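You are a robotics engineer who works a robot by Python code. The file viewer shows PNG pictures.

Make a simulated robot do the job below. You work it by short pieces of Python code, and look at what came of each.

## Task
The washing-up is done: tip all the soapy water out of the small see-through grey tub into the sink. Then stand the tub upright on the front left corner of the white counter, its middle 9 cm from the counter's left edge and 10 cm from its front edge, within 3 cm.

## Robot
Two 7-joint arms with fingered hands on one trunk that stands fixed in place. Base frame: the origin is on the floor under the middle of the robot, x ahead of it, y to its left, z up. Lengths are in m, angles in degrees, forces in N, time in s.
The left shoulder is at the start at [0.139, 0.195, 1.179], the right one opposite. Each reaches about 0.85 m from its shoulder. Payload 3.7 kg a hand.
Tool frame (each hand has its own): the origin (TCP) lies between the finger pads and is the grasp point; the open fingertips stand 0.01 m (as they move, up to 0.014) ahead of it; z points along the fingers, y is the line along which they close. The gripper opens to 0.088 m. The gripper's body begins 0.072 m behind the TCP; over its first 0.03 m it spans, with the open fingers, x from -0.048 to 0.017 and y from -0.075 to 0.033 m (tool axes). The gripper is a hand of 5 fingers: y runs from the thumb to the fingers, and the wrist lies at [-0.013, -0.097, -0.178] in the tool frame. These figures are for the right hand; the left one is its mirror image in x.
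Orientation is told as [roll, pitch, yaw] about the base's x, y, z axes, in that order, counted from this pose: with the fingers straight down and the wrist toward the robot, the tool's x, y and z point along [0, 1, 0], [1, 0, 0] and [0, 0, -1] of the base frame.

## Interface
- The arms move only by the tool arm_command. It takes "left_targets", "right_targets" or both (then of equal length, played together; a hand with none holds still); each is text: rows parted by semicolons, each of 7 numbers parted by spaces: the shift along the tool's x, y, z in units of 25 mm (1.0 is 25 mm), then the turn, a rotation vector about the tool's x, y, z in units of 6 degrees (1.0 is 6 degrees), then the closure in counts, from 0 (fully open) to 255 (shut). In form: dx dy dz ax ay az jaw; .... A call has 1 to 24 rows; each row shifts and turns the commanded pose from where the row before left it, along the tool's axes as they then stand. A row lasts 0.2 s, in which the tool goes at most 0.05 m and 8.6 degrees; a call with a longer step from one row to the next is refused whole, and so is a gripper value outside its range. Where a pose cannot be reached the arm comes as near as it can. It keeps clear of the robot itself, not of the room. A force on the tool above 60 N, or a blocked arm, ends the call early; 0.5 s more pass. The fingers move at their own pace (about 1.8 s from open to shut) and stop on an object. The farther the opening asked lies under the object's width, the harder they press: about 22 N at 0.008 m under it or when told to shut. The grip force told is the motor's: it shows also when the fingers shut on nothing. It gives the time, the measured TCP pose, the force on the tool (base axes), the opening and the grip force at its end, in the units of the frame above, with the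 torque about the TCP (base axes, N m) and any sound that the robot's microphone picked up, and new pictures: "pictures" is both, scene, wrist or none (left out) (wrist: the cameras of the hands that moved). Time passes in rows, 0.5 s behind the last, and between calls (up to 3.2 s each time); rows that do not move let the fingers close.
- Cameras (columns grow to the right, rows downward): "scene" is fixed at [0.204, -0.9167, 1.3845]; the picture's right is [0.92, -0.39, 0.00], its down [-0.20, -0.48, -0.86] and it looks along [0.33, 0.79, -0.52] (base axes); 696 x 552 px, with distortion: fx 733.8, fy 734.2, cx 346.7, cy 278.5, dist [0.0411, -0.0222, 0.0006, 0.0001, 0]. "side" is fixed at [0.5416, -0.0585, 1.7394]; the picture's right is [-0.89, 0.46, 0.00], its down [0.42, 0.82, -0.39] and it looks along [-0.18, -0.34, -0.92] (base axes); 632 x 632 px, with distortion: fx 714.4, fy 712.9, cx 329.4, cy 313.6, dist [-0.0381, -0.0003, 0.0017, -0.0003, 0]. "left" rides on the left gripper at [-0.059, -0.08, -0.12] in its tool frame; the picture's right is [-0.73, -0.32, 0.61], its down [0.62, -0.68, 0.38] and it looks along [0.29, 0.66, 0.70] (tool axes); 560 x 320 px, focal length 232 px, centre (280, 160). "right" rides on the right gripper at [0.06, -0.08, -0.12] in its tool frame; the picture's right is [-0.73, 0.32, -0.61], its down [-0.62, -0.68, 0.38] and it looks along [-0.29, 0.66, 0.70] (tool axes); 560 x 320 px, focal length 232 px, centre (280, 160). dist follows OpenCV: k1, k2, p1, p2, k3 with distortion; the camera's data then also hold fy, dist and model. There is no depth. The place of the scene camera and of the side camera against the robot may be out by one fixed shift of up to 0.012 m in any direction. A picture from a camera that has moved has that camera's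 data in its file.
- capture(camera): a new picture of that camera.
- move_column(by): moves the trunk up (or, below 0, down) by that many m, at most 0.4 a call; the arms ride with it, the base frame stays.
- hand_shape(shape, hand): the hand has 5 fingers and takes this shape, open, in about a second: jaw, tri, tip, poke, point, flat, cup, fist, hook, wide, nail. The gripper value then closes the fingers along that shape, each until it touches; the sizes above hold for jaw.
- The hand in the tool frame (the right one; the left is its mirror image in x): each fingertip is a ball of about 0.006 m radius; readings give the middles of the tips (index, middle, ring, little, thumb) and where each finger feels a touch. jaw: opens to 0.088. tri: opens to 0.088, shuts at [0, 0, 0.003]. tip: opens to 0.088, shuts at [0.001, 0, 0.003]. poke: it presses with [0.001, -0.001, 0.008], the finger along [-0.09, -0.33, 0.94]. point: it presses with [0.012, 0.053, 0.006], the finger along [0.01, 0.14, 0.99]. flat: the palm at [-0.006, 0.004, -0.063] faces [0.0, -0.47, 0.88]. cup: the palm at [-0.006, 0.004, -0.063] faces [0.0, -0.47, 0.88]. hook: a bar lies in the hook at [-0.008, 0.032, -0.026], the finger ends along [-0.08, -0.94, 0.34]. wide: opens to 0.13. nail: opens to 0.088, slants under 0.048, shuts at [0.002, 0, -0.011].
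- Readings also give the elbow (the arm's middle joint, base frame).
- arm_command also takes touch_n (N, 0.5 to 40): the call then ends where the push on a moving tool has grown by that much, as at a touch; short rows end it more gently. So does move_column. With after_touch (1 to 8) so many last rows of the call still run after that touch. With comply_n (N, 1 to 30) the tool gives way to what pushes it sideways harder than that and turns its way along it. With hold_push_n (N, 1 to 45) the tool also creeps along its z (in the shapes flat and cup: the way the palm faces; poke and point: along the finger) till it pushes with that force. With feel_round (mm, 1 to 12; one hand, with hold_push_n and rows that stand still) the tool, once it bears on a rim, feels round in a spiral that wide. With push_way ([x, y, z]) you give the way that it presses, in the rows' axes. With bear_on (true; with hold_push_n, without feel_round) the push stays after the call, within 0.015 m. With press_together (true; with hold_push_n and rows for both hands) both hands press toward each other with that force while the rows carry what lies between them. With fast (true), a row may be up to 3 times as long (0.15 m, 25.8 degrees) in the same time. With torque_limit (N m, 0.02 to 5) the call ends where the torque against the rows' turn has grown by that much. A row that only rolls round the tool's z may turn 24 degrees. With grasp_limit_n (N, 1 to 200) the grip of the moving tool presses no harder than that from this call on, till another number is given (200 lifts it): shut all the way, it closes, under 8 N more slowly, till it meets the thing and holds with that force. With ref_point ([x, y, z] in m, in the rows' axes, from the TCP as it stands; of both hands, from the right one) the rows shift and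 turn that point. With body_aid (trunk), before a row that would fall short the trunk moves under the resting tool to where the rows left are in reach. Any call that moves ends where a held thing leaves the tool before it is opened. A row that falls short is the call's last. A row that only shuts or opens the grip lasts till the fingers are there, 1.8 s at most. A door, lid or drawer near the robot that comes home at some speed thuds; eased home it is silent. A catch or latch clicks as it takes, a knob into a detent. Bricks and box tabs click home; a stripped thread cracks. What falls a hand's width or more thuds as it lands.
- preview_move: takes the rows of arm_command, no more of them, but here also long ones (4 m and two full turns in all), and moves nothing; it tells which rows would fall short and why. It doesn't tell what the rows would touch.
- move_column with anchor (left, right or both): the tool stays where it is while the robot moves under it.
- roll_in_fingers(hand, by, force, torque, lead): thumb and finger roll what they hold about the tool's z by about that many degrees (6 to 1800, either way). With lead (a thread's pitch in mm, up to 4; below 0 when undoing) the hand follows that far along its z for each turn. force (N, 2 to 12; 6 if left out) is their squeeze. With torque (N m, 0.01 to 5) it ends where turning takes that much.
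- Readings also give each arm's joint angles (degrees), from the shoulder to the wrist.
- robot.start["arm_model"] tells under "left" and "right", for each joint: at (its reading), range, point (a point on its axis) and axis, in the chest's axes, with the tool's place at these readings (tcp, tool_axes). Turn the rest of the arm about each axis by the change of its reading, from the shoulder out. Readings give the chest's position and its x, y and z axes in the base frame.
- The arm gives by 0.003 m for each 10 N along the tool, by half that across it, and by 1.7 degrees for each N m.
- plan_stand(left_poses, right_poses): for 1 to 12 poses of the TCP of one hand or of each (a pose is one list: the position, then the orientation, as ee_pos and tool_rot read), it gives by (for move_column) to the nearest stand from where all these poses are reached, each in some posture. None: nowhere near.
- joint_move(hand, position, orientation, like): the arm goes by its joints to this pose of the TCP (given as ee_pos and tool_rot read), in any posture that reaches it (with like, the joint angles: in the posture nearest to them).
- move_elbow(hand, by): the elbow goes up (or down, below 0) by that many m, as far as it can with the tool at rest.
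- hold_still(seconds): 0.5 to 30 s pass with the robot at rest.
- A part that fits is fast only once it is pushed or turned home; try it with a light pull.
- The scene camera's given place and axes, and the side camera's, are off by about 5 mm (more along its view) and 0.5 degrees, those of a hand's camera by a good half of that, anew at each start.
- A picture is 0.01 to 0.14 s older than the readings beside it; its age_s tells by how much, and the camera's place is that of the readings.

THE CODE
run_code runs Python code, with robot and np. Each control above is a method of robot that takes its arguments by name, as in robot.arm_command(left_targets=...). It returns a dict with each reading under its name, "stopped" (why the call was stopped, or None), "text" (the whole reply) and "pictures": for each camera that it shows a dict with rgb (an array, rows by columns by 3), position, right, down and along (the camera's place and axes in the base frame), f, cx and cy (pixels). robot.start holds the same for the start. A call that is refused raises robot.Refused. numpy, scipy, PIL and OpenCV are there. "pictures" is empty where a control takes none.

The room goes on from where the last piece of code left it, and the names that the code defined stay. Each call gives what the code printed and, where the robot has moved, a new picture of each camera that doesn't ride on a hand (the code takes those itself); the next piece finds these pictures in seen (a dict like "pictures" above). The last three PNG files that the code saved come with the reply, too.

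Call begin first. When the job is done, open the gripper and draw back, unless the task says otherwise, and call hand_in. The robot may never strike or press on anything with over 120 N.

Request:
begin()

```text
The code runs in /workdir/runs/start0.
time: 0.0
left_ee_pos: [0.5919, -0.0421, 1.1008]
left_tool_rot: [-0.2, 0.1, 0.2]
left_contact_force: [0.3, -0.1, 0.3]
left_ft_torque: [0.0, 0.0, -0.01]
left_finger_gap: 0.0876
left_grasp_force: 0.0
left_shape: jaw
left_fingertips: [[-0.0052, 0.0488, 0.0024], [0.009, 0.0491, 0.0031], [0.0225, 0.0503, -0.0004], [0.0358, 0.0487, -0.0157], [-0.0006, -0.0501, 0.0011]]
left_joint angles: [122.1, 19.2, -89.0, 106.4, -112.0, 89.9, -92.9]
left_elbow: [0.4538, 0.2776, 1.2622]
right_ee_pos: [0.378, -0.4717, 1.1079]
right_tool_rot: [0.0, 0.0, 0.0]
right_contact_force: [-0.8, -0.2, -0.4]
right_ft_torque: [0.0, -0.01, 0.01]
right_finger_gap: 0.0877
right_grasp_force: 0.1
right_shape: jaw
right_fingertips: [[0.0046, 0.0489, 0.0016], [-0.0099, 0.0505, 0.0037], [-0.0234, 0.0497, -0.0002], [-0.0361, 0.0473, -0.0155], [0.0006, -0.0498, 0.001]]
right_joint angles: [65.6, 137.1, -53.5, 127.1, 120.0, -39.7, -5.3]
right_elbow: [-0.0203, -0.4391, 1.3436]
trunk travel left (down, up): [-0.2, 0.215]
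chest position: [0.1183, 0.0001, 1.1853]
chest axes: [[0.954, 0.0, -0.2998], [0.0, 1.0, 0.0], [0.2998, 0.0, 0.954]]
at 0 s; pictures: scene, side
```

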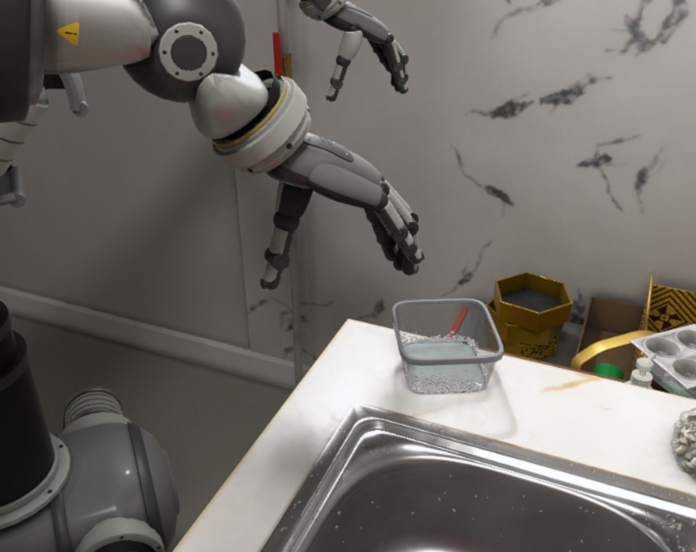

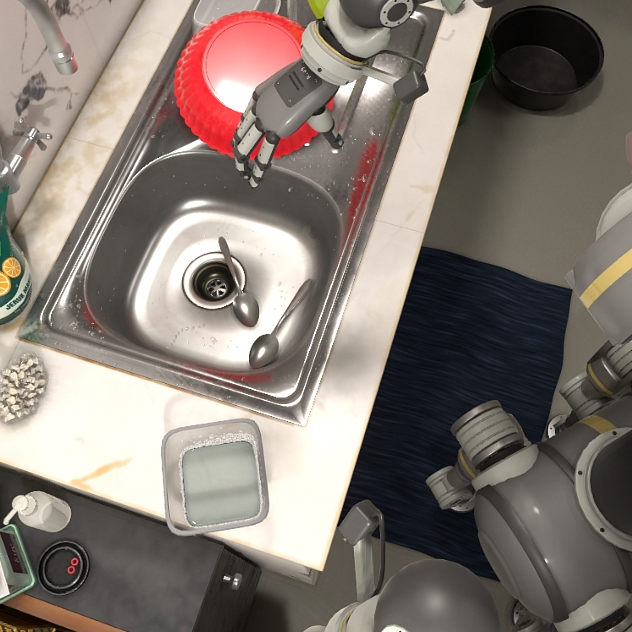

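```python
from PIL import Image
import json
print(robot.start.keys())
for k,v in robot.start.items():
    if k not in('pictures',): print(k, v if k!='text' else '')
P={}
for c in ['scene','side','left','right']:
    r=robot.capture(camera=c)
    p=r['pictures'][c]; P[c]=p
    print(c,{k:v for k,v in p.items() if k!='rgb'})
    Image.fromarray(p['rgb']).save(f'{c}0.png')
Image.fromarray(P['left']['rgb']).resize((1120,640),Image.LANCZOS).save('l.png')
Image.fromarray(P['right']['rgb']).resize((1120,640),Image.LANCZOS).save('r.png')
```

```text
dict_keys(['stopped', 'text', 'time', 'left_ee_pos', 'left_tool_rot', 'left_contact_force', 'left_ft_torque', 'left_finger_gap', 'left_grasp_force', 'left_shape', 'left_fingertips', 'left_joint angles', 'left_elbow', 'right_ee_pos', 'right_tool_rot', 'right_contact_force', 'right_ft_torque', 'right_finger_gap', 'right_grasp_force', 'right_shape', 'right_fingertips', 'right_joint angles', 'right_elbow', 'trunk travel left (down, up)', 'chest position', 'chest axes', 'pictures', 'arm_model'])
stopped None
text 
time 0.0
left_ee_pos [0.5919, -0.0421, 1.1008]
left_tool_rot [-0.2, 0.1, 0.2]
left_contact_force [0.3, -0.1, 0.3]
left_ft_torque [0.0, 0.0, -0.01]
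left_finger_gap 0.0876
left_grasp_force 0.0
left_shape jaw
left_fingertips [[-0.0052, 0.0488, 0.0024], [0.009, 0.0491, 0.0031], [0.0225, 0.0503, -0.0004], [0.0358, 0.0487, -0.0157], [-0.0006, -0.0501, 0.0011]]
left_joint angles [122.1, 19.2, -89.0, 106.4, -112.0, 89.9, -92.9]
left_elbow [0.4538, 0.2776, 1.2622]
right_ee_pos [0.378, -0.4717, 1.1079]
right_tool_rot [0.0, 0.0, 0.0]
right_contact_force [-0.8, -0.2, -0.4]
right_ft_torque [0.0, -0.01, 0.01]
right_finger_gap 0.0877
right_grasp_force 0.1
right_shape jaw
right_fingertips [[0.0046, 0.0489, 0.0016], [-0.0099, 0.0505, 0.0037], [-0.0234, 0.0497, -0.0002], [-0.0361, 0.0473, -0.0155], [0.0006, -0.0498, 0.001]]
right_joint angles [65.6, 137.1, -53.5, 127.1, 120.0, -39.7, -5.3]
right_elbow [-0.0203, -0.4391, 1.3436]
trunk travel left (down, up) [-0.2, 0.215]
chest position [0.1183, 0.0001, 1.1853]
chest axes [[0.954, 0.0, -0.2998], [0.0, 1.0, 0.0], [0.2998, 0.0, 0.954]]
arm_model {'left': {'at': [122.11, 19.17, -88.99, 106.36, -112.0, 89.88, -92.92], 'range': [[-66.0, 170.0], [-23.0, 147.0], [-147.0, 147.0], [2.0, 144.0], [-164.0, 164.0], [-115.0, 115.0], [-172.0, 172.0]], 'point': [[0.02, 0.125, 0.0], [0.02, 0.195, 0.0], [0.0999, 0.2278, 0.0501], [0.2943, 0.2759, 0.1728], [0.3228, 0.1792, 0.1928], [0.3296, -0.0294, 0.2012], [0.3743, -0.0294, 0.1692]], 'axis': [[0.0, -1.0, 0.0], [-0.5315, 0.0, 0.847], [-0.8001, -0.3283, -0.5021], [0.5363, -0.0166, -0.8438], [-0.0324, 0.9987, -0.0403], [0.581, 0.0516, 0.8123], [-0.8133, -0.0008, 0.5818]], 'slides': [False, False, False, False, False, False, False], 'tcp': [0.4753, -0.0419, 0.0605], 'tool_axes': [[-0.001, 1.0, -0.0001], [0.9541, 0.001, 0.2994], [0.2994, 0.0002, -0.9541]]}, 'right': {'at': [65.55, 137.12, -53.46, 127.08, 120.04, -39.65, -5.34], 'range': [[-66.0, 170.0], [-23.0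, 147.0], [-147.0, 147.0], [2.0, 144.0], [-164.0, 164.0], [-115.0, 115.0], [-172.0, 172.0]], 'point': [[0.02, -0.125, 0.0], [0.02, -0.195, 0.0], [-0.0466, -0.2629, 0.0303], [-0.1797, -0.4391, 0.1104], [-0.0843, -0.4719, 0.1302], [0.1237, -0.4843, 0.1446], [0.1685, -0.4843, 0.1126]], 'axis': [[0.0, -1.0, 0.0], [-0.4139, 0.0, -0.9103], [-0.6671, -0.6804, 0.3033], [-0.0363, 0.4363, 0.8991], [0.9958, -0.0595, 0.069], [-0.0542, -0.9956, -0.0758], [0.8134, 0.0, -0.5816]], 'slides': [False, False, False, False, False, False, False], 'tcp': [0.2694, -0.4717, 0.0039], 'tool_axes': [[0.0, 1.0, 0.0], [0.9541, -0.0001, 0.2996], [0.2996, 0.0, -0.9541]]}}
scene {'position': array([ 0.204 , -0.9167,  1.3845]), 'right': array([ 0.9224, -0.3861,  0.    ]), 'down': array([-0.1991, -0.4757, -0.8568]), 'along': array([ 0.3308,  0.7903, -0.5157]), 'f': 733.8, 'cx': 346.7, 'cy': 278.5, 'fy': 734.2, 'dist': array([ 0.0411, -0.0222,  0.0006,  0.0001,  0.    ]), 'model': 'radial', 'age_s': 0.023}
side {'position': array([ 0.5416, -0.0585,  1.7394]), 'right': array([-0.8895,  0.4569,  0.    ]), 'down': array([ 0.4215,  0.8205, -0.3862]), 'along': array([-0.1765, -0.3436, -0.9224]), 'f': 714.4, 'cx': 329.4, 'cy': 313.6, 'fy': 712.9, 'dist': array([-0.0381, -0.0003,  0.0017, -0.0003,  0.    ]), 'model': 'radial', 'age_s': 0.042}
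left {'position': array([ 0.5116, -0.1001,  1.2205]), 'right': array([-0.322 , -0.7263, -0.6073]), 'down': array([-0.6814,  0.6232, -0.3838]), 'along': array([ 0.6572,  0.2903, -0.6955]), 'f': 231.8, 'cx': 280.0, 'cy': 160.0, 'age_s': 0.019}
right {'position': array([ 0.298 , -0.412 ,  1.2293]), 'right': array([ 0.3241, -0.7242,  0.6086]), 'down': array([-0.6805, -0.6255, -0.3817]), 'along': array([ 0.6571, -0.2904, -0.6956]), 'f': 231.8, 'cx': 280.0, 'cy': 160.0, 'age_s': 0.039}
at 0 s; pictures: right0.png, l.png, r.png
```

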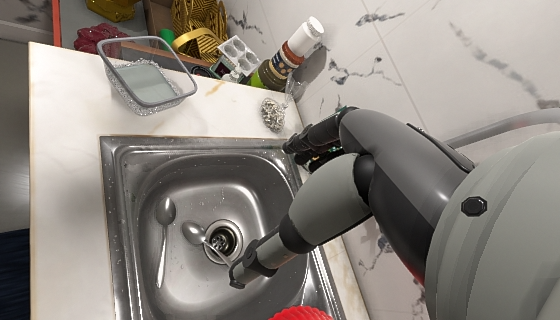

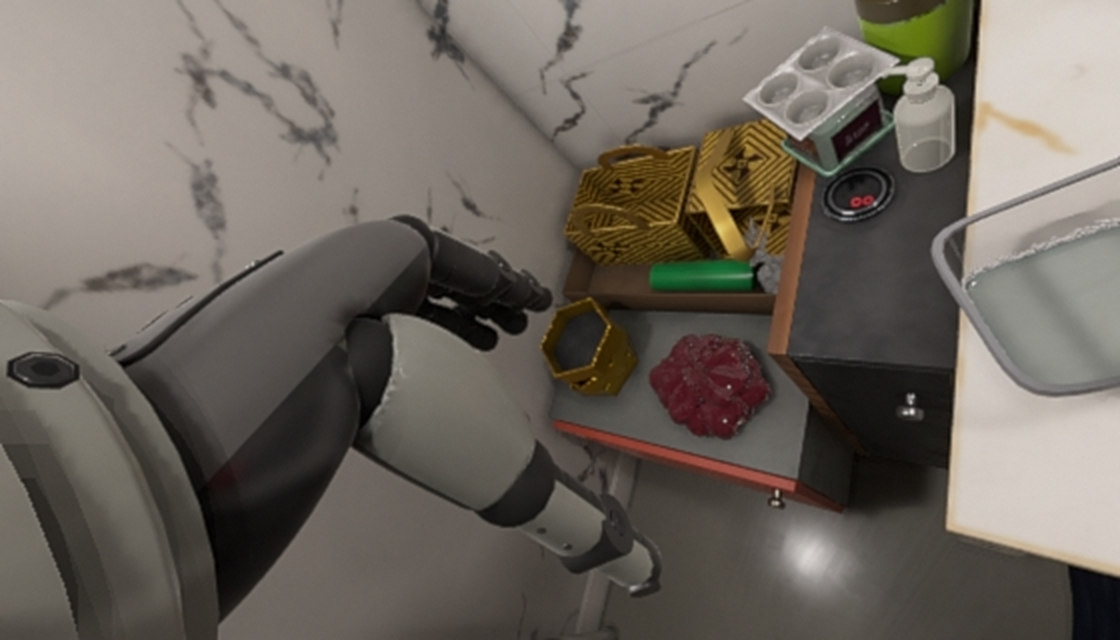

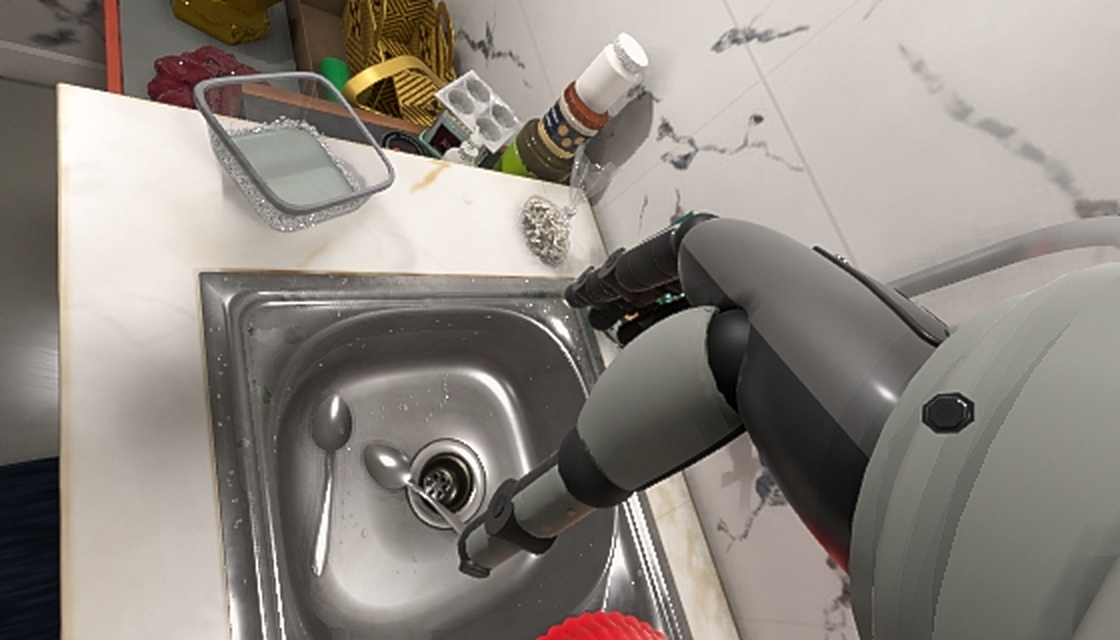

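```python
import cv2
from scipy.spatial.transform import Rotation as Rot
def K(p): return np.array([[p['f'],0,p['cx']],[0,p.get('fy',p['f']),p['cy']],[0,0,1.]])
def D(p): return np.array(p.get('dist',np.zeros(5)),float)
def RC(p): return np.array([p['right'],p['down'],p['along']],float)
def ray(p,uv):
    n=cv2.undistortPoints(np.array([[uv]],float),K(p),D(p))[0,0]
    d=RC(p).T@np.array([n[0],n[1],1]); return np.array(p['position'],float),d/np.linalg.norm(d)
def onz(p,uv,z):
    o,d=ray(p,uv); return o+d*(z-o[2])/d[2]
def proj(p,X):
    X=np.atleast_2d(np.array(X,float)); c=(X-np.array(p['position']))@RC(p).T
    return cv2.projectPoints(c,np.zeros(3),np.zeros(3),K(p),D(p))[0][:,0]
def tri(obs):
    A=np.zeros((3,3));b=np.zeros(3);rs=[]
    for p,uv in obs:
        o,d=ray(p,uv);M=np.eye(3)-np.outer(d,d);A+=M;b+=M@o;rs.append((o,M))
    X=np.linalg.solve(A,b);return X,[round(float(np.linalg.norm(M@(X-o))),4) for o,M in rs]
from PIL import ImageDraw
def crop(p,box,s,name,pts=None,grid=20):
    im=Image.fromarray(p['rgb']).crop(box).resize(((box[2]-box[0])*s,(box[3]-box[1])*s),Image.BICUBIC)
    d=ImageDraw.Draw(im)
    if grid:
        for x in range((box[0]//grid+1)*grid,box[2],grid):
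            X=(x+.5-box[0])*s; d.line([X,0,X,8],fill='red'); d.text((X+2,8),str(x),fill='red')
        for y in range((box[1]//grid+1)*grid,box[3],grid):
            Y=(y+.5-box[1])*s; d.line([0,Y,8,Y],fill='red'); d.text((10,Y-4),str(y),fill='red')
    if pts is not None:
        for u,v in proj(p,pts):
            X=(u+.5-box[0])*s;Y=(v+.5-box[1])*s; d.ellipse([X-1.5,Y-1.5,X+1.5,Y+1.5],fill='blue')
    im.save(name)
crop(P['scene'],(330,270,530,430),5,'a.png')
crop(P['side'],(140,390,360,590),5,'b.png')
crop(P['right'],(10,10,230,160),5,'c.png')
```

```text
at 0 s; pictures: a.png, b.png, c.png
```

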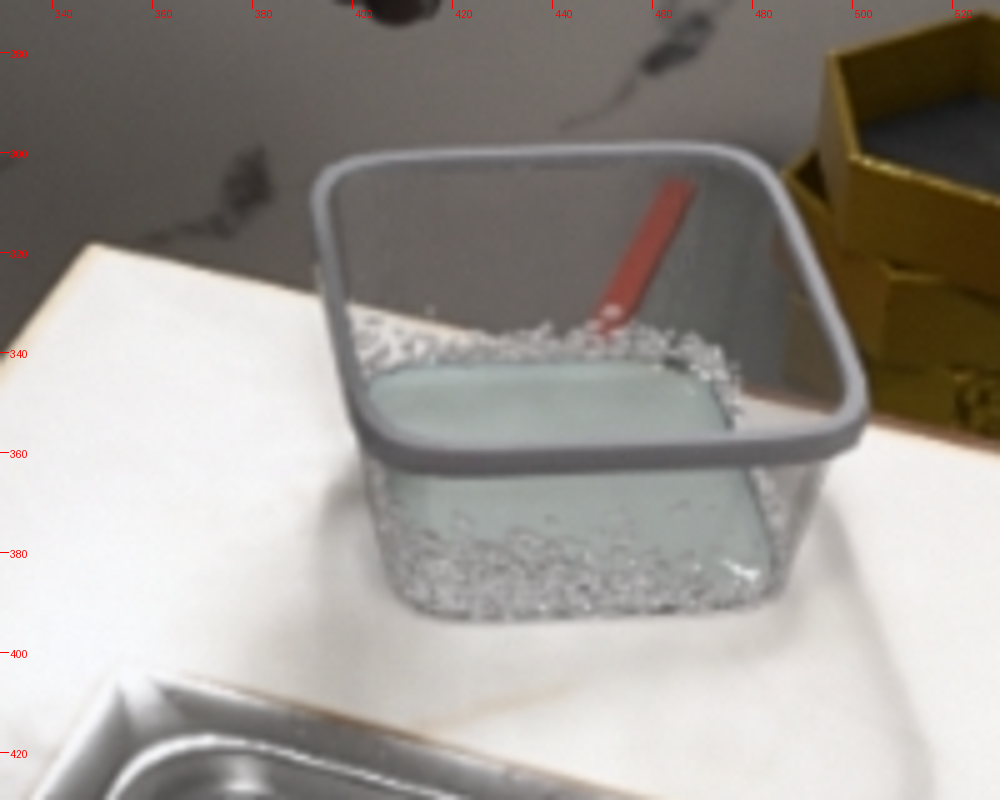

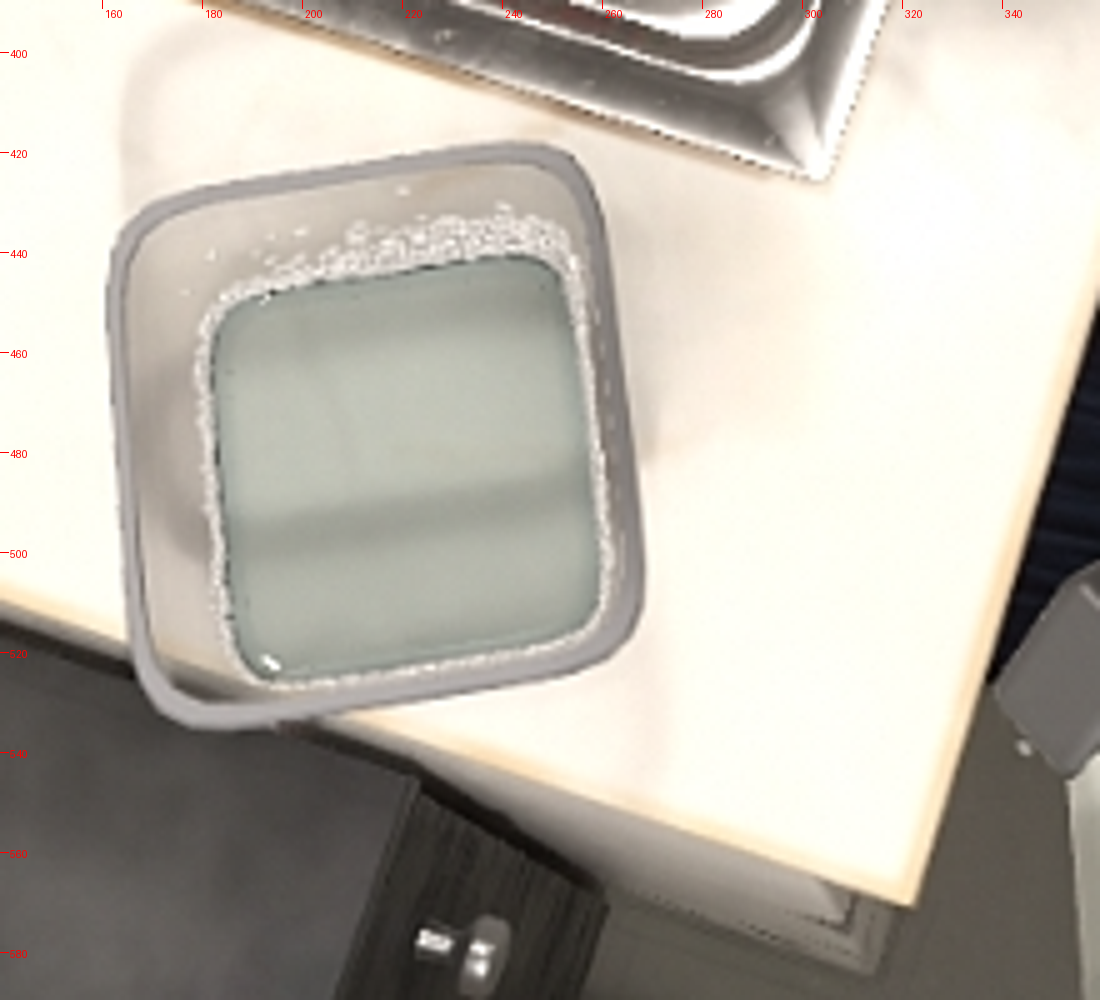

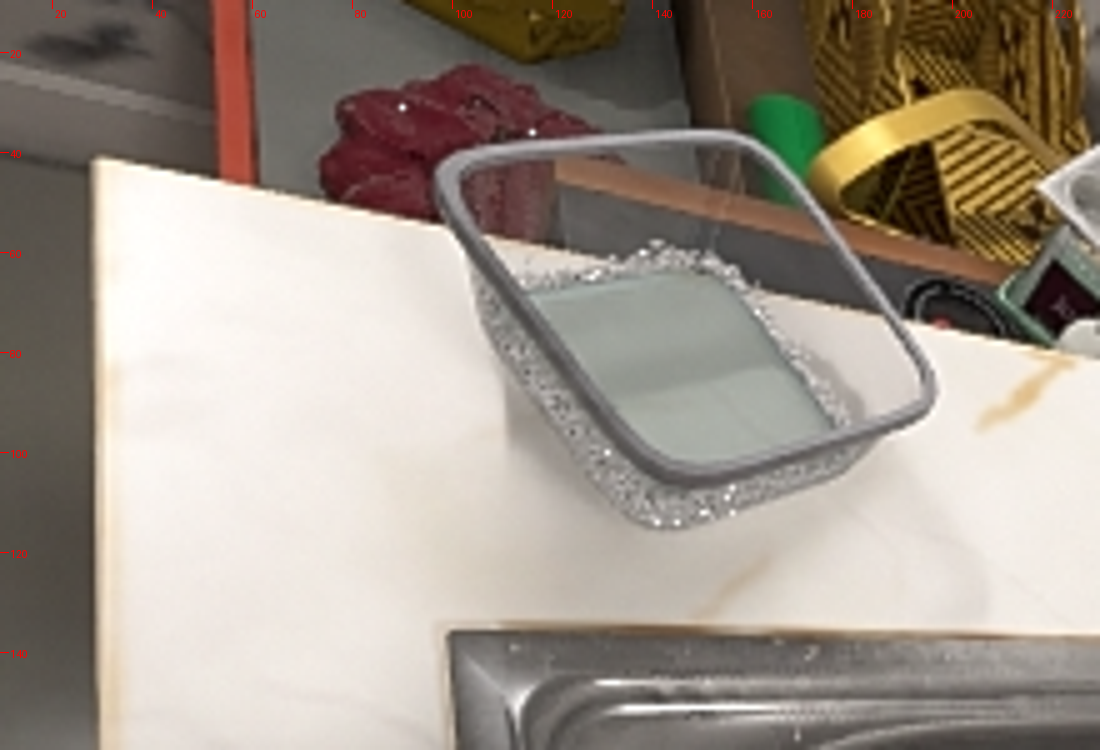

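```python
def cp(box,s,xy): return (box[0]+xy[0]/s-.5, box[1]+xy[1]/s-.5)
A=lambda x,y:cp((330,270),5,(x,y)); B=lambda x,y:cp((140,390),5,(x,y)); C=lambda x,y:cp((10,10),5,(x,y))
corner=[(P['scene'],A(92,243)),(P['side'],B(915,906)),(P['right'],C(93,157)),(P['left'],(473.5,263.5))]
print('corner',tri(corner)); print(tri(corner[:2]),tri(corner[2:]))
sk=[(P['scene'],A(125,672)),(P['side'],B(827,183)),(P['right'],C(447,630))]
print('sinkcorner',tri(sk))
zc=tri(corner)[0][2]
for p,uv in corner: print(onz(p,uv,zc))
for n,c,uvs in [('front','side',[(347,490),(424,245),(490,15)]),('left','side',[(0,465),(140,510),(240,545)]),('front','scene',[(175,550),(260,435)]),('left','scene',[(510,355),(690,399)]),('front','right',[(30,300),(29,150)]),('left','right',[(200,76),(280,92)])]:
    print(n,c,[onz(P[c],uv,zc).round(4) for uv in uvs])
# rim corners (middle of rim line)
rc={'fl':[(P['scene'],A(333,172)),(P['side'],B(618,645)),(P['right'],C(452,168))],
'bl':[(P['scene'],A(752,160)),(P['side'],B(170,703)),(P['right'],C(745,142))],
'br':[(P['scene'],A(850,425)),(P['side'],B(137,220)),(P['right'],C(925,408))],
'fr':[(P['scene'],A(390,440)),(P['side'],B(570,165)),(P['right'],C(675,472))]}
for k,v in rc.items(): print(k,tri(v))
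print('drain',tri([(P['side'],(215,289)),(P['right'],(219,243))]))
```

```text
corner (array([ 0.53706714, -0.10945951,  0.79628298]), [0.0069, 0.0107, 0.0045, 0.0023])
(array([ 0.53555953, -0.10738605,  0.79160769]), [0.0084, 0.0084]) (array([ 0.53754863, -0.11183312,  0.80368326]), [0.0005, 0.0005])
sinkcorner (array([ 0.47437471, -0.28233999,  0.79516637]), [0.006, 0.0096, 0.0059])
[ 0.54063101 -0.11690342  0.79628298]
[ 0.52790552 -0.10393993  0.79628298]
[ 0.54215411 -0.10687955  0.79628298]
[ 0.53758573 -0.11175113  0.79628298]
front side [array([ 0.4545, -0.1781,  0.7963]), array([ 0.1846, -0.4443,  0.7963]), array([-0.151 , -0.7886,  0.7963])]
left side [array([ 0.8489, -0.4157,  0.7963]), array([ 0.7037, -0.277 ,  0.7963]), array([ 0.6067, -0.179 ,  0.7963])]
front scene [array([ 0.2348, -0.4168,  0.7963]), array([ 0.3555, -0.2974,  0.7963])]
left scene [array([ 0.7048, -0.2794,  0.7963]), array([ 0.8561, -0.4372,  0.7963])]
front right [array([ 0.2697, -0.3811,  0.7963]), array([ 0.4066, -0.2435,  0.7963])]
left right [array([ 0.7449, -0.3069,  0.7963]), array([ 0.9336, -0.4913,  0.7963])]
fl (array([ 0.57357841, -0.19060015,  0.86001792]), [0.0054, 0.0096, 0.0062])
bl (array([ 0.67495444, -0.2262657 ,  0.86010594]), [0.0088, 0.0099, 0.0053])
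br (array([ 0.6351363 , -0.33819029,  0.8588764 ]), [0.0065, 0.0075, 0.002])
fr (array([ 0.53409492, -0.30225321,  0.86094758]), [0.0049, 0.0095, 0.0058])
drain (array([ 0.4854129 , -0.59453706,  0.65526408]), [0.0049, 0.0049])
at 0 s; pictures: none, as the robot has not moved
```

```python
R0=np.array([[0,1,0],[1,0,0],[0,0,-1.]]).T
def rpy2R(r): return Rot.from_euler('xyz',r,degrees=True).as_matrix()@R0
def R2rpy(R): return Rot.from_matrix(R@R0.T).as_euler('xyz',degrees=True)
S=dict(robot.start)
def upd(r):
    global S
    S.update({k:v for k,v in r.items() if k!='pictures'}); return r
def pose(h): return np.array(S[h+'_ee_pos'],float),rpy2R(S[h+'_tool_rot'])
def show(h):
    print('t',S['time'],'stop',S['stopped'],{k[len(h)+1:]:v for k,v in S.items() if k.startswith(h+'_')})
JAW={'left':0,'right':0}
def rows_from(p,R,wps,jaw):
    out=[]
    for q,Q in wps:
        d=R.T@(q-p)/0.025; a=Rot.from_matrix(R.T@Q).as_rotvec(degrees=True)/6
        out.append(' '.join(f'{v:.4f}' for v in [*d,*a])+f' {int(jaw)}'); p,R=q,Q
    return out
def interp(p,R,q,Q,step=0.03,ang=6,n=None,smooth=False):
    rv=Rot.from_matrix(R.T@Q).as_rotvec()
    if n is None: n=max(1,int(np.ceil(max(np.linalg.norm(q-p)/step,np.degrees(np.linalg.norm(rv))/ang))))
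    ts=np.arange(1,n+1)/n
    if smooth: ts=0.5-0.5*np.cos(np.pi*ts)
    return [(p+(q-p)*t,R@Rot.from_rotvec(rv*t).as_matrix()) for t in ts]
def play(h,wps,jaw=None,**kw):
    if jaw is not None: JAW[h]=jaw
    p,R=pose(h); rows=rows_from(p,R,wps,JAW[h])
    for i in range(0,len(rows),24):
        r=upd(robot.arm_command(**{h+'_targets':'; '.join(rows[i:i+24])},**kw))
        if r['stopped']: print('STOPPED',r['stopped']); break
    return r
def goto(h,q,Q=None,jaw=None,step=0.03,ang=6,n=None,smooth=False,**kw):
    p,R=pose(h); Q=R if Q is None else (rpy2R(Q) if np.ndim(Q)==1 else Q)
    return play(h,interp(p,R,np.array(q,float),Q,step,ang,n,smooth),jaw,**kw)
def prev(h,wps):
    p,R=pose(h); rows=rows_from(p,R,wps,JAW[h])
    return robot.preview_move(**{h+'_targets':'; '.join(rows)})
def grip(h,jaw,**kw):
    JAW[h]=jaw
    return upd(robot.arm_command(**{h+'_targets':f'0 0 0 0 0 0 {int(jaw)}'},**kw))
def cap(c):
    r=robot.capture(camera=c); return r['pictures'][c]
r=grip('right',255); print(r['text']); ps=cap('scene'); crop(ps,(230,110,470,330),4,'a.png')
r=grip('right',0)
r=upd(robot.hand_shape(shape='wide',hand='right')); print(r['text']); ps=cap('scene'); crop(ps,(230,110,470,330),4,'b.png')
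r=grip('right',40); show('right'); ps=cap('scene'); crop(ps,(230,110,470,330),4,'c.png')
r=grip('right',0); show('right')
```

```text
time: 3.7
left_ee_pos: [0.5919, -0.0421, 1.1007]
left_tool_rot: [-0.2, 0.1, 0.2]
left_contact_force: [0.6, 0.7, 1.1]
left_mean force: [0.09, 0.07, -0.02]
left_ft_torque: [0.04, -0.03, -0.02]
left_finger_gap: 0.0876
left_grasp_force: 0.1
left_shape: jaw
left_fingertips: [[-0.0052, 0.0488, 0.0024], [0.009, 0.0491, 0.0031], [0.0225, 0.0503, -0.0004], [0.0358, 0.0487, -0.0157], [-0.0006, -0.0501, 0.0011]]
left_joint angles: [122.1, 19.2, -89.0, 106.4, -112.0, 89.9, -92.9]
left_elbow: [0.4538, 0.2776, 1.2622]
right_ee_pos: [0.3779, -0.4717, 1.1079]
right_tool_rot: [0.0, 0.0, 0.0]
right_contact_force: [-0.3, -0.5, 0.8]
right_mean force: [0.01, -0.08, -0.1]
right_ft_torque: [-0.01, 0.01, 0.0]
right_finger_gap: 0.0
right_grasp_force: 21.5
right_shape: jaw
right_fingertips: [[0.0052, 0.0016, 0.0034], [-0.0092, 0.0013, 0.0026], [-0.0222, 0.0033, 0.0008], [-0.0347, 0.0035, -0.0098], [-0.0007, -0.006, 0.0037]]
right_joint angles: [65.6, 137.1, -53.5, 127.1, 120.0, -39.7, -5.3]
right_elbow: [-0.0203, -0.4391, 1.3436]
right joints allow a turn about the tool's z of: [180.0, -110.0]
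trunk travel left (down, up): [-0.2, 0.215]
chest position: [0.1183, 0.0001, 1.1853]
chest axes: [[0.954, 0.0, -0.2998], [0.0, 1.0, 0.0], [0.2998, 0.0, 0.954]]
time: 6.2
left_ee_pos: [0.5919, -0.0421, 1.1007]
left_tool_rot: [-0.2, 0.1, 0.2]
left_contact_force: [0.2, -0.2, 0.1]
left_ft_torque: [0.02, -0.05, 0.0]
left_finger_gap: 0.0876
left_grasp_force: 0.1
left_shape: jaw
left_fingertips: [[-0.0052, 0.0488, 0.0024], [0.009, 0.0491, 0.0031], [0.0225, 0.0503, -0.0004], [0.0358, 0.0487, -0.0157], [-0.0006, -0.0501, 0.0011]]
left_joint angles: [122.1, 19.2, -89.0, 106.4, -112.0, 89.9, -92.9]
left_elbow: [0.4538, 0.2776, 1.2622]
right_ee_pos: [0.3779, -0.4717, 1.1079]
right_tool_rot: [0.0, 0.0, 0.0]
right_contact_force: [0.7, -0.7, 0.2]
right_ft_torque: [-0.01, 0.02, 0.02]
right_finger_gap: 0.1284
right_grasp_force: 0.0
right_shape: wide
right_fingertips: [[0.0049, 0.0692, -0.0111], [-0.009, 0.0695, -0.0097], [-0.0229, 0.069, -0.0139], [-0.0377, 0.0639, -0.03], [-0.0017, -0.0697, -0.0113]]
right_joint angles: [65.6, 137.1, -53.5, 127.1, 120.0, -39.7, -5.3]
right_elbow: [-0.0203, -0.4391, 1.3436]
trunk travel left (down, up): [-0.2, 0.215]
chest position: [0.1183, 0.0001, 1.1853]
chest axes: [[0.954, 0.0, -0.2998], [0.0, 1.0, 0.0], [0.2998, 0.0, 0.954]]
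t 7.7 stop None {'ee_pos': [0.3779, -0.4717, 1.1079], 'tool_rot': [0.0, 0.0, 0.0], 'contact_force': [0.5, -0.7, 0.5], 'ft_torque': [0.03, 0.0, -0.03], 'finger_gap': 0.1095, 'grasp_force': 0.1, 'shape': 'wide', 'fingertips': [[0.0051, 0.0594, -0.0037], [-0.0094, 0.0608, -0.0021], [-0.0231, 0.0612, -0.0063], [-0.036, 0.0568, -0.0228], [0.0003, -0.0606, -0.004]], 'joint angles': [65.6, 137.1, -53.5, 127.1, 120.0, -39.7, -5.3], 'elbow': [-0.0203, -0.4391, 1.3436], 'mean force': [0.01, 0.09, 0.15]}
t 8.6 stop None {'ee_pos': [0.3779, -0.4717, 1.1079], 'tool_rot': [0.0, 0.0, 0.0], 'contact_force': [0.1, 0.5, -0.3], 'ft_torque': [0.06, 0.04, 0.02], 'finger_gap': 0.1295, 'grasp_force': 0.1, 'shape': 'wide', 'fingertips': [[0.0048, 0.0696, -0.0119], [-0.009, 0.0712, -0.0111], [-0.0228, 0.0709, -0.0132], [-0.0381, 0.0643, -0.0313], [0.0008, -0.0712, -0.0126]], 'joint angles': [65.6, 137.1, -53.5, 127.1, 120.0, -39.7, -5.3], 'elbow': [-0.0203, -0.4391, 1.3436], 'mean force': [-0.1, -0.07, 0.42]}
at 9 s; pictures: scene, side, a.png, b.png, c.png
```

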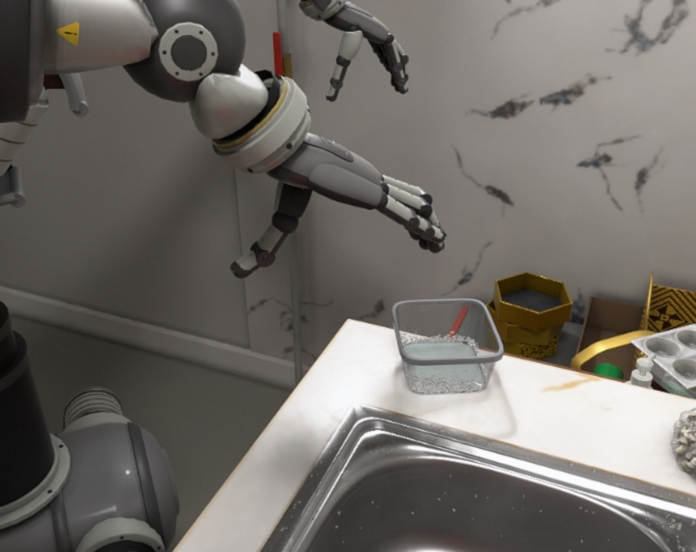

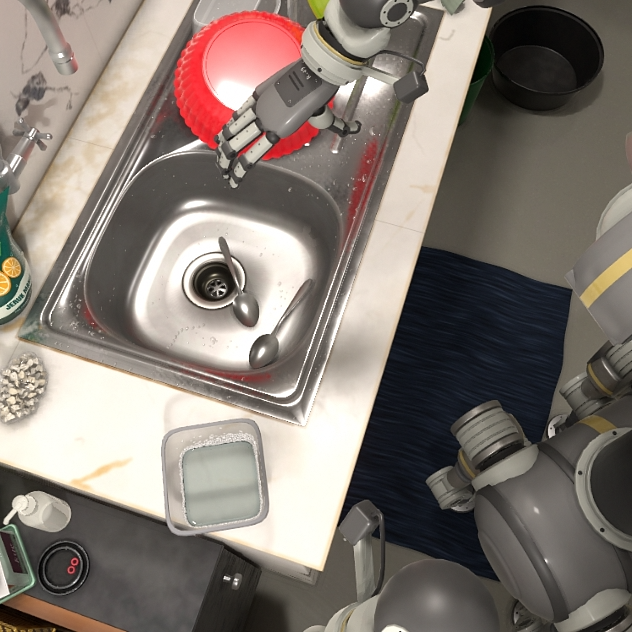

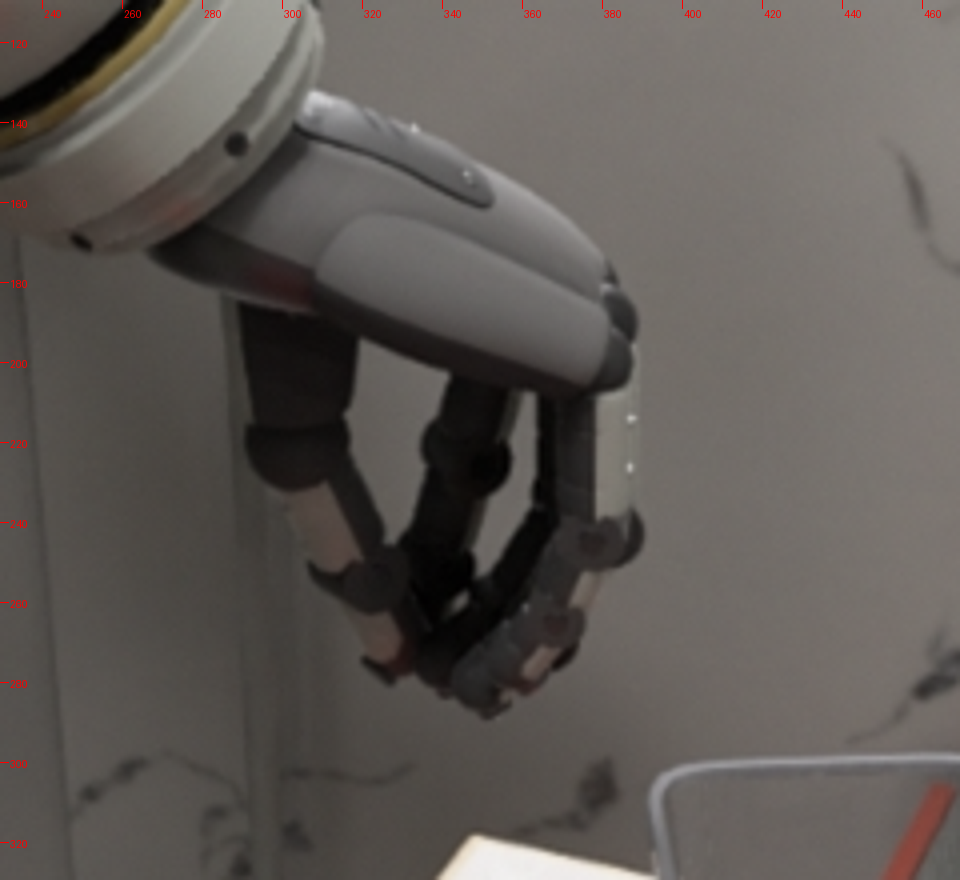

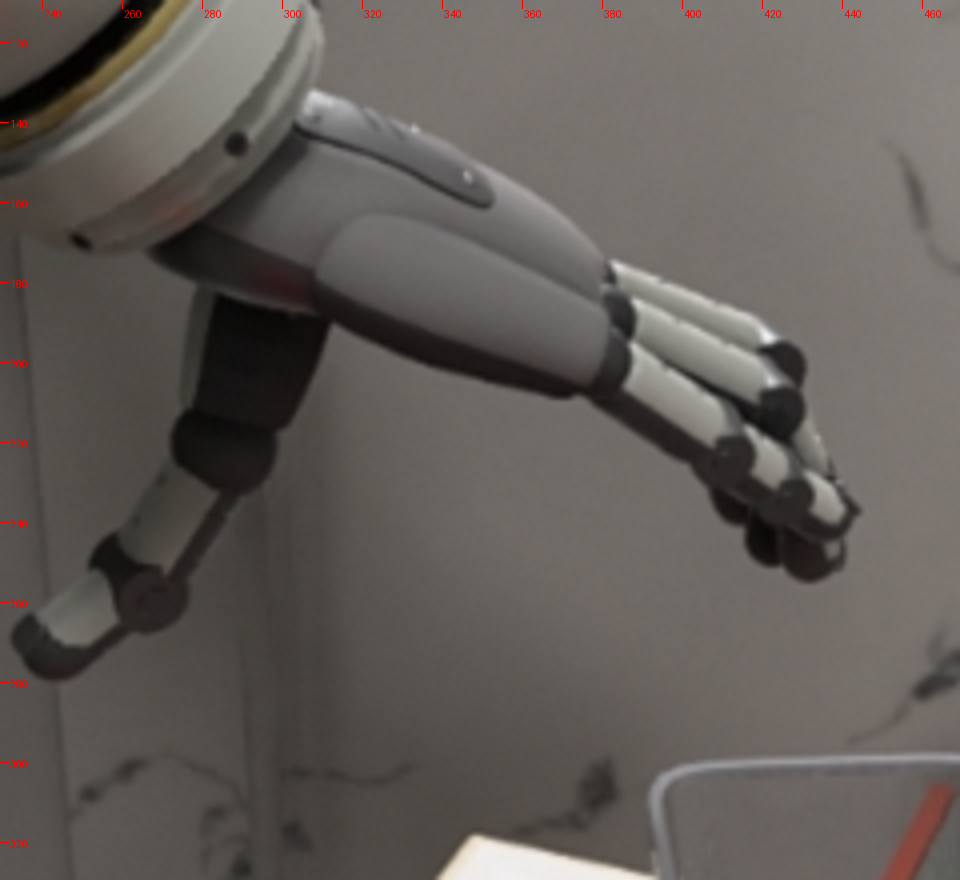

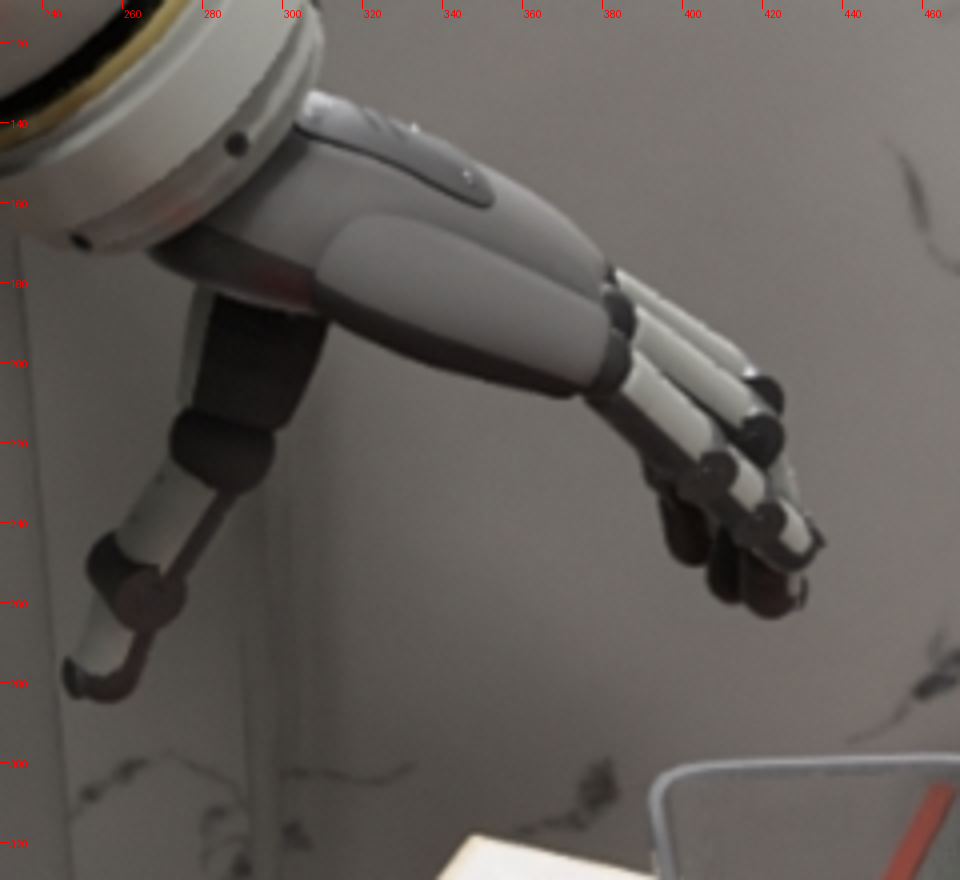

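```python
r=upd(robot.hand_shape(shape='jaw',hand='right'))
AM=robot.start['arm_model']
def fk(h,q,full=False):
    m=AM[h]; T=np.eye(4); pts=[]
    for i in range(7):
        a=np.array(m['axis'][i]);a/=np.linalg.norm(a);p=np.array(m['point'][i])
        pts.append(T[:3,:3]@p+T[:3,3])
        Ri=Rot.from_rotvec(a*np.radians(q[i]-m['at'][i])).as_matrix();Ti=np.eye(4);Ti[:3,:3]=Ri;Ti[:3,3]=p-Ri@p;T=T@Ti
    Cx=np.array(S['chest axes']).T;c=np.array(S['chest position'])
    p=c+Cx@(T[:3,:3]@np.array(m['tcp'])+T[:3,3]);R=Cx@T[:3,:3]@np.array(m['tool_axes']).T
    if full: return p,R,[c+Cx@x for x in pts]
    return p,R
print(fk('right',S['right_joint angles'],True))
zc=0.80
# sink bowl outline in side picture
for uv in [(88,300),(110,215),(150,160),(200,152),(290,172),(338,205),(340,250),(310,340),(280,385),(240,385),(130,350)]:
    print(uv,onz(P['side'],uv,zc).round(3))
print('colander',[onz(P['side'],uv,zc).round(3) for uv in [(176,85),(215,145),(255,158),(335,95)]])
print('tap spout',[onz(P['side'],(66,68),z).round(3) for z in (0.95,1.0,1.05,1.1)])
print('tap handle',[onz(P['side'],(35,135),z).round(3) for z in (0.9,0.95,1.0)])
print('bottle',[onz(P['side'],(15,290),z).round(3) for z in (0.8,0.9)])
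Image.fromarray(P['side']['rgb']).resize((1264,1264),Image.LANCZOS).save('a.png')
```

```text
(array([ 0.37617406, -0.47150405,  1.10760922]), array([[ 1.25693978e-04,  1.00002802e+00, -2.63119304e-03],
       [ 9.99999866e-01, -2.24375768e-04,  5.02855648e-04],
       [ 5.02508835e-04, -2.63130614e-03, -1.00002792e+00]]), [array([ 0.13738 , -0.1249  ,  1.179304]), array([ 0.13738 , -0.1949  ,  1.179304]), array([ 0.08298784, -0.26282554,  1.22820853]), array([-0.01983324, -0.43908851,  1.34455781]), array([ 0.07710696, -0.47186025,  1.33467786]), array([ 0.27978564, -0.48418147,  1.28574437]), array([ 0.31282519, -0.48416347,  1.24170557])])
(88, 300) [ 0.662 -0.587  0.8  ]
(110, 215) [ 0.584 -0.706  0.8  ]
(150, 160) [ 0.493 -0.772  0.8  ]
(200, 152) [ 0.417 -0.749  0.8  ]
(290, 172) [ 0.307 -0.65   0.8  ]
(338, 205) [ 0.268 -0.563  0.8  ]
(340, 250) [ 0.301 -0.492  0.8  ]
(310, 340) [ 0.404 -0.385  0.8  ]
(280, 385) [ 0.47  -0.345  0.8  ]
(240, 385) [ 0.519 -0.37   0.8  ]
(130, 350) [ 0.635 -0.487  0.8  ]
colander [array([ 0.4  , -0.892,  0.8  ]), array([ 0.39 , -0.751,  0.8  ]), array([ 0.344, -0.699,  0.8  ]), array([ 0.175, -0.752,  0.8  ])]
tap spout [array([ 0.55, -0.86,  0.95]), array([ 0.549, -0.809,  1.   ]), array([ 0.549, -0.759,  1.05 ]), array([ 0.548, -0.708,  1.1  ])]
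tap handle [array([ 0.63 , -0.813,  0.9  ]), array([ 0.625, -0.768,  0.95 ]), array([ 0.619, -0.724,  1.   ])]
bottle [array([ 0.752, -0.651,  0.8  ]), array([ 0.73 , -0.588,  0.9  ])]
at 9 s; pictures: scene, side, a.png
```

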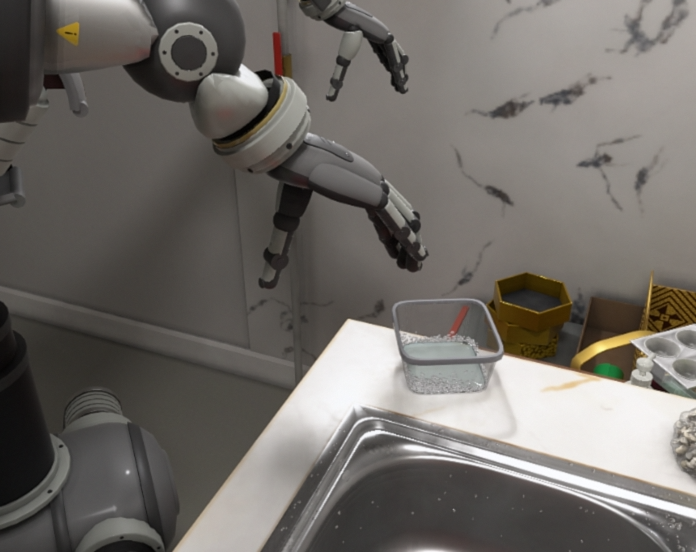

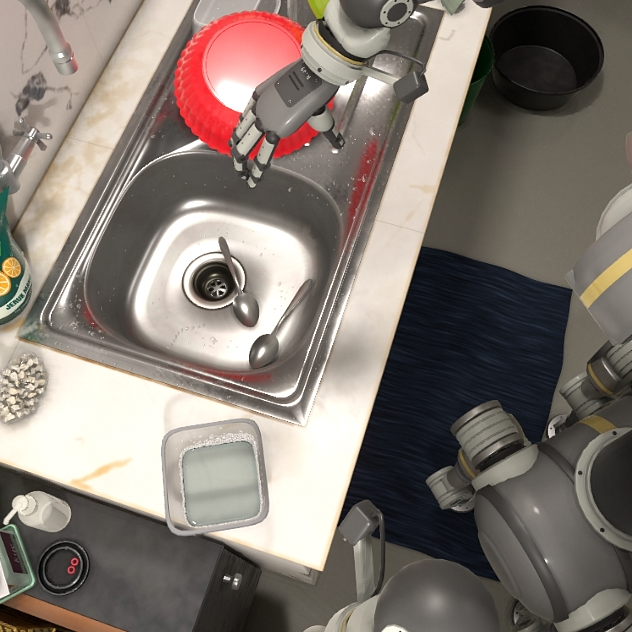

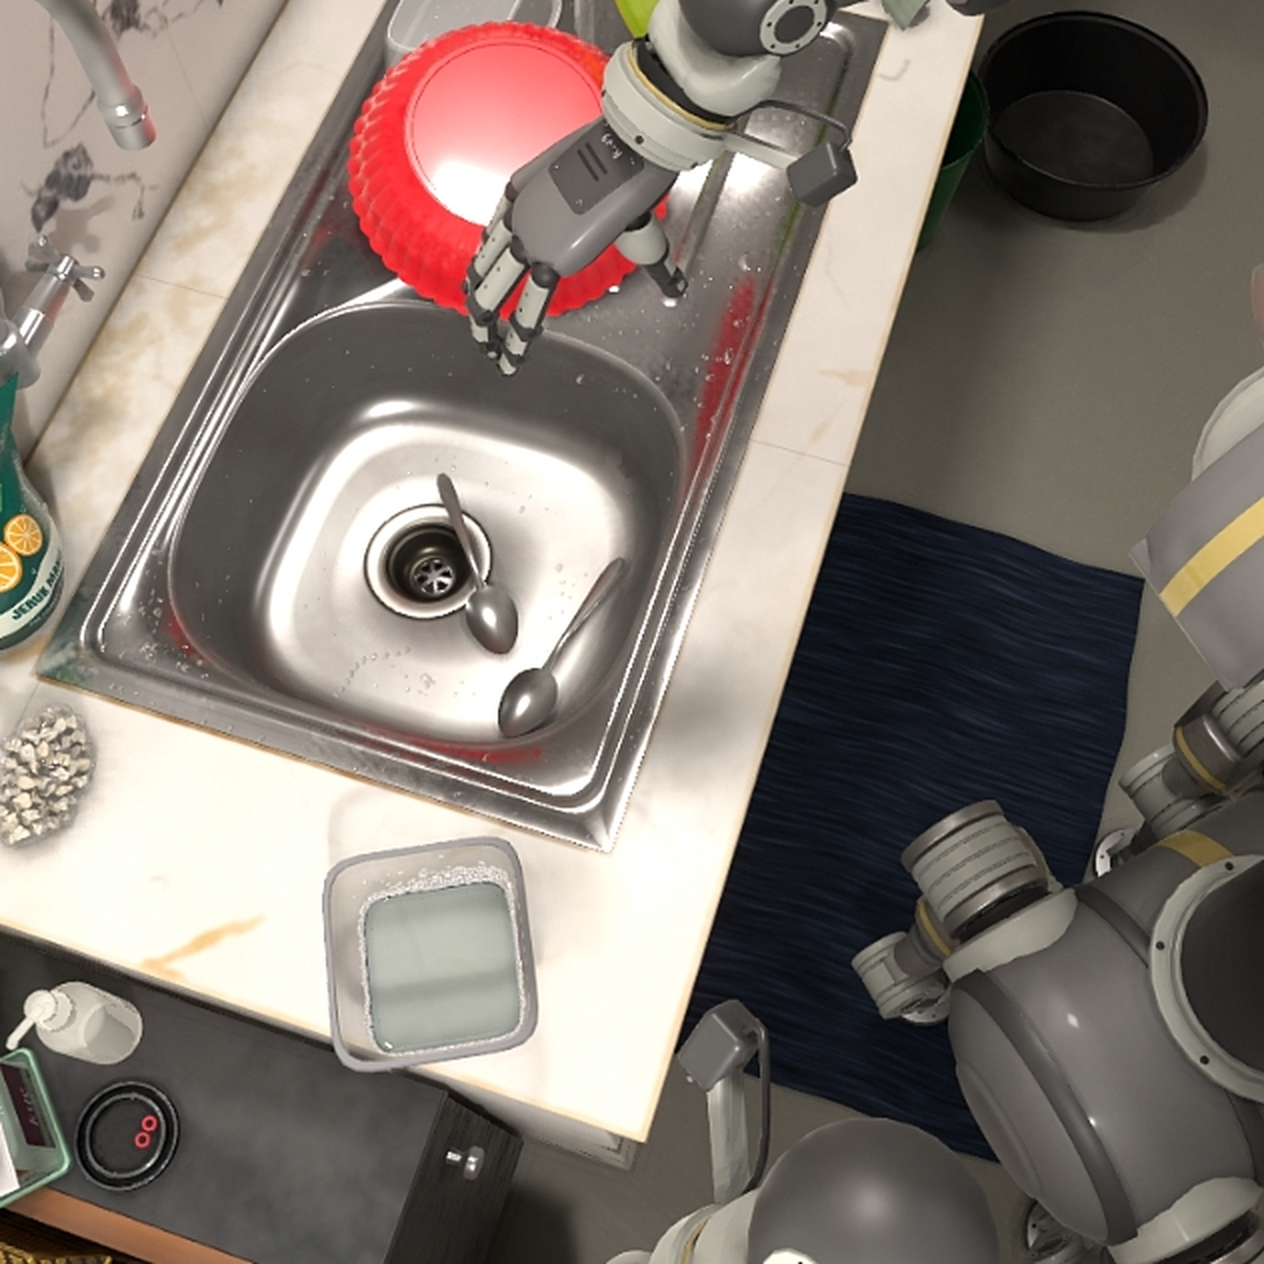

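```python
print('room corner',onz(P['left'],(287,83),0.0), onz(P['left'],(300,300),0.0))
p,R=pose('left'); print(prev('left',[(np.array([0.56,0.08,1.11]),rpy2R([0,0,-25]))])['text'])
p,R=pose('right'); print(prev('right',[(np.array([0.52,-0.30,1.0]),rpy2R([0,0,-19.4]))])['text'])
```

```text
room corner [2.33049354 0.02760282 0.        ] [0.78302337 0.65238949 0.        ]
every row is in reach
left fingertips at the last pose, as now bent (base frame): [[0.602, 0.055, 1.108], [0.609, 0.067, 1.107], [0.615, 0.08, 1.11], [0.619, 0.092, 1.126], [0.515, 0.102, 1.109]]
every row is in reach
right fingertips at the last pose, as now bent (base frame): [[0.57, -0.312, 0.998], [0.566, -0.326, 0.997], [0.562, -0.339, 1.001], [0.556, -0.352, 1.018], [0.472, -0.282, 0.999]]
at 9 s; pictures: scene, side
```

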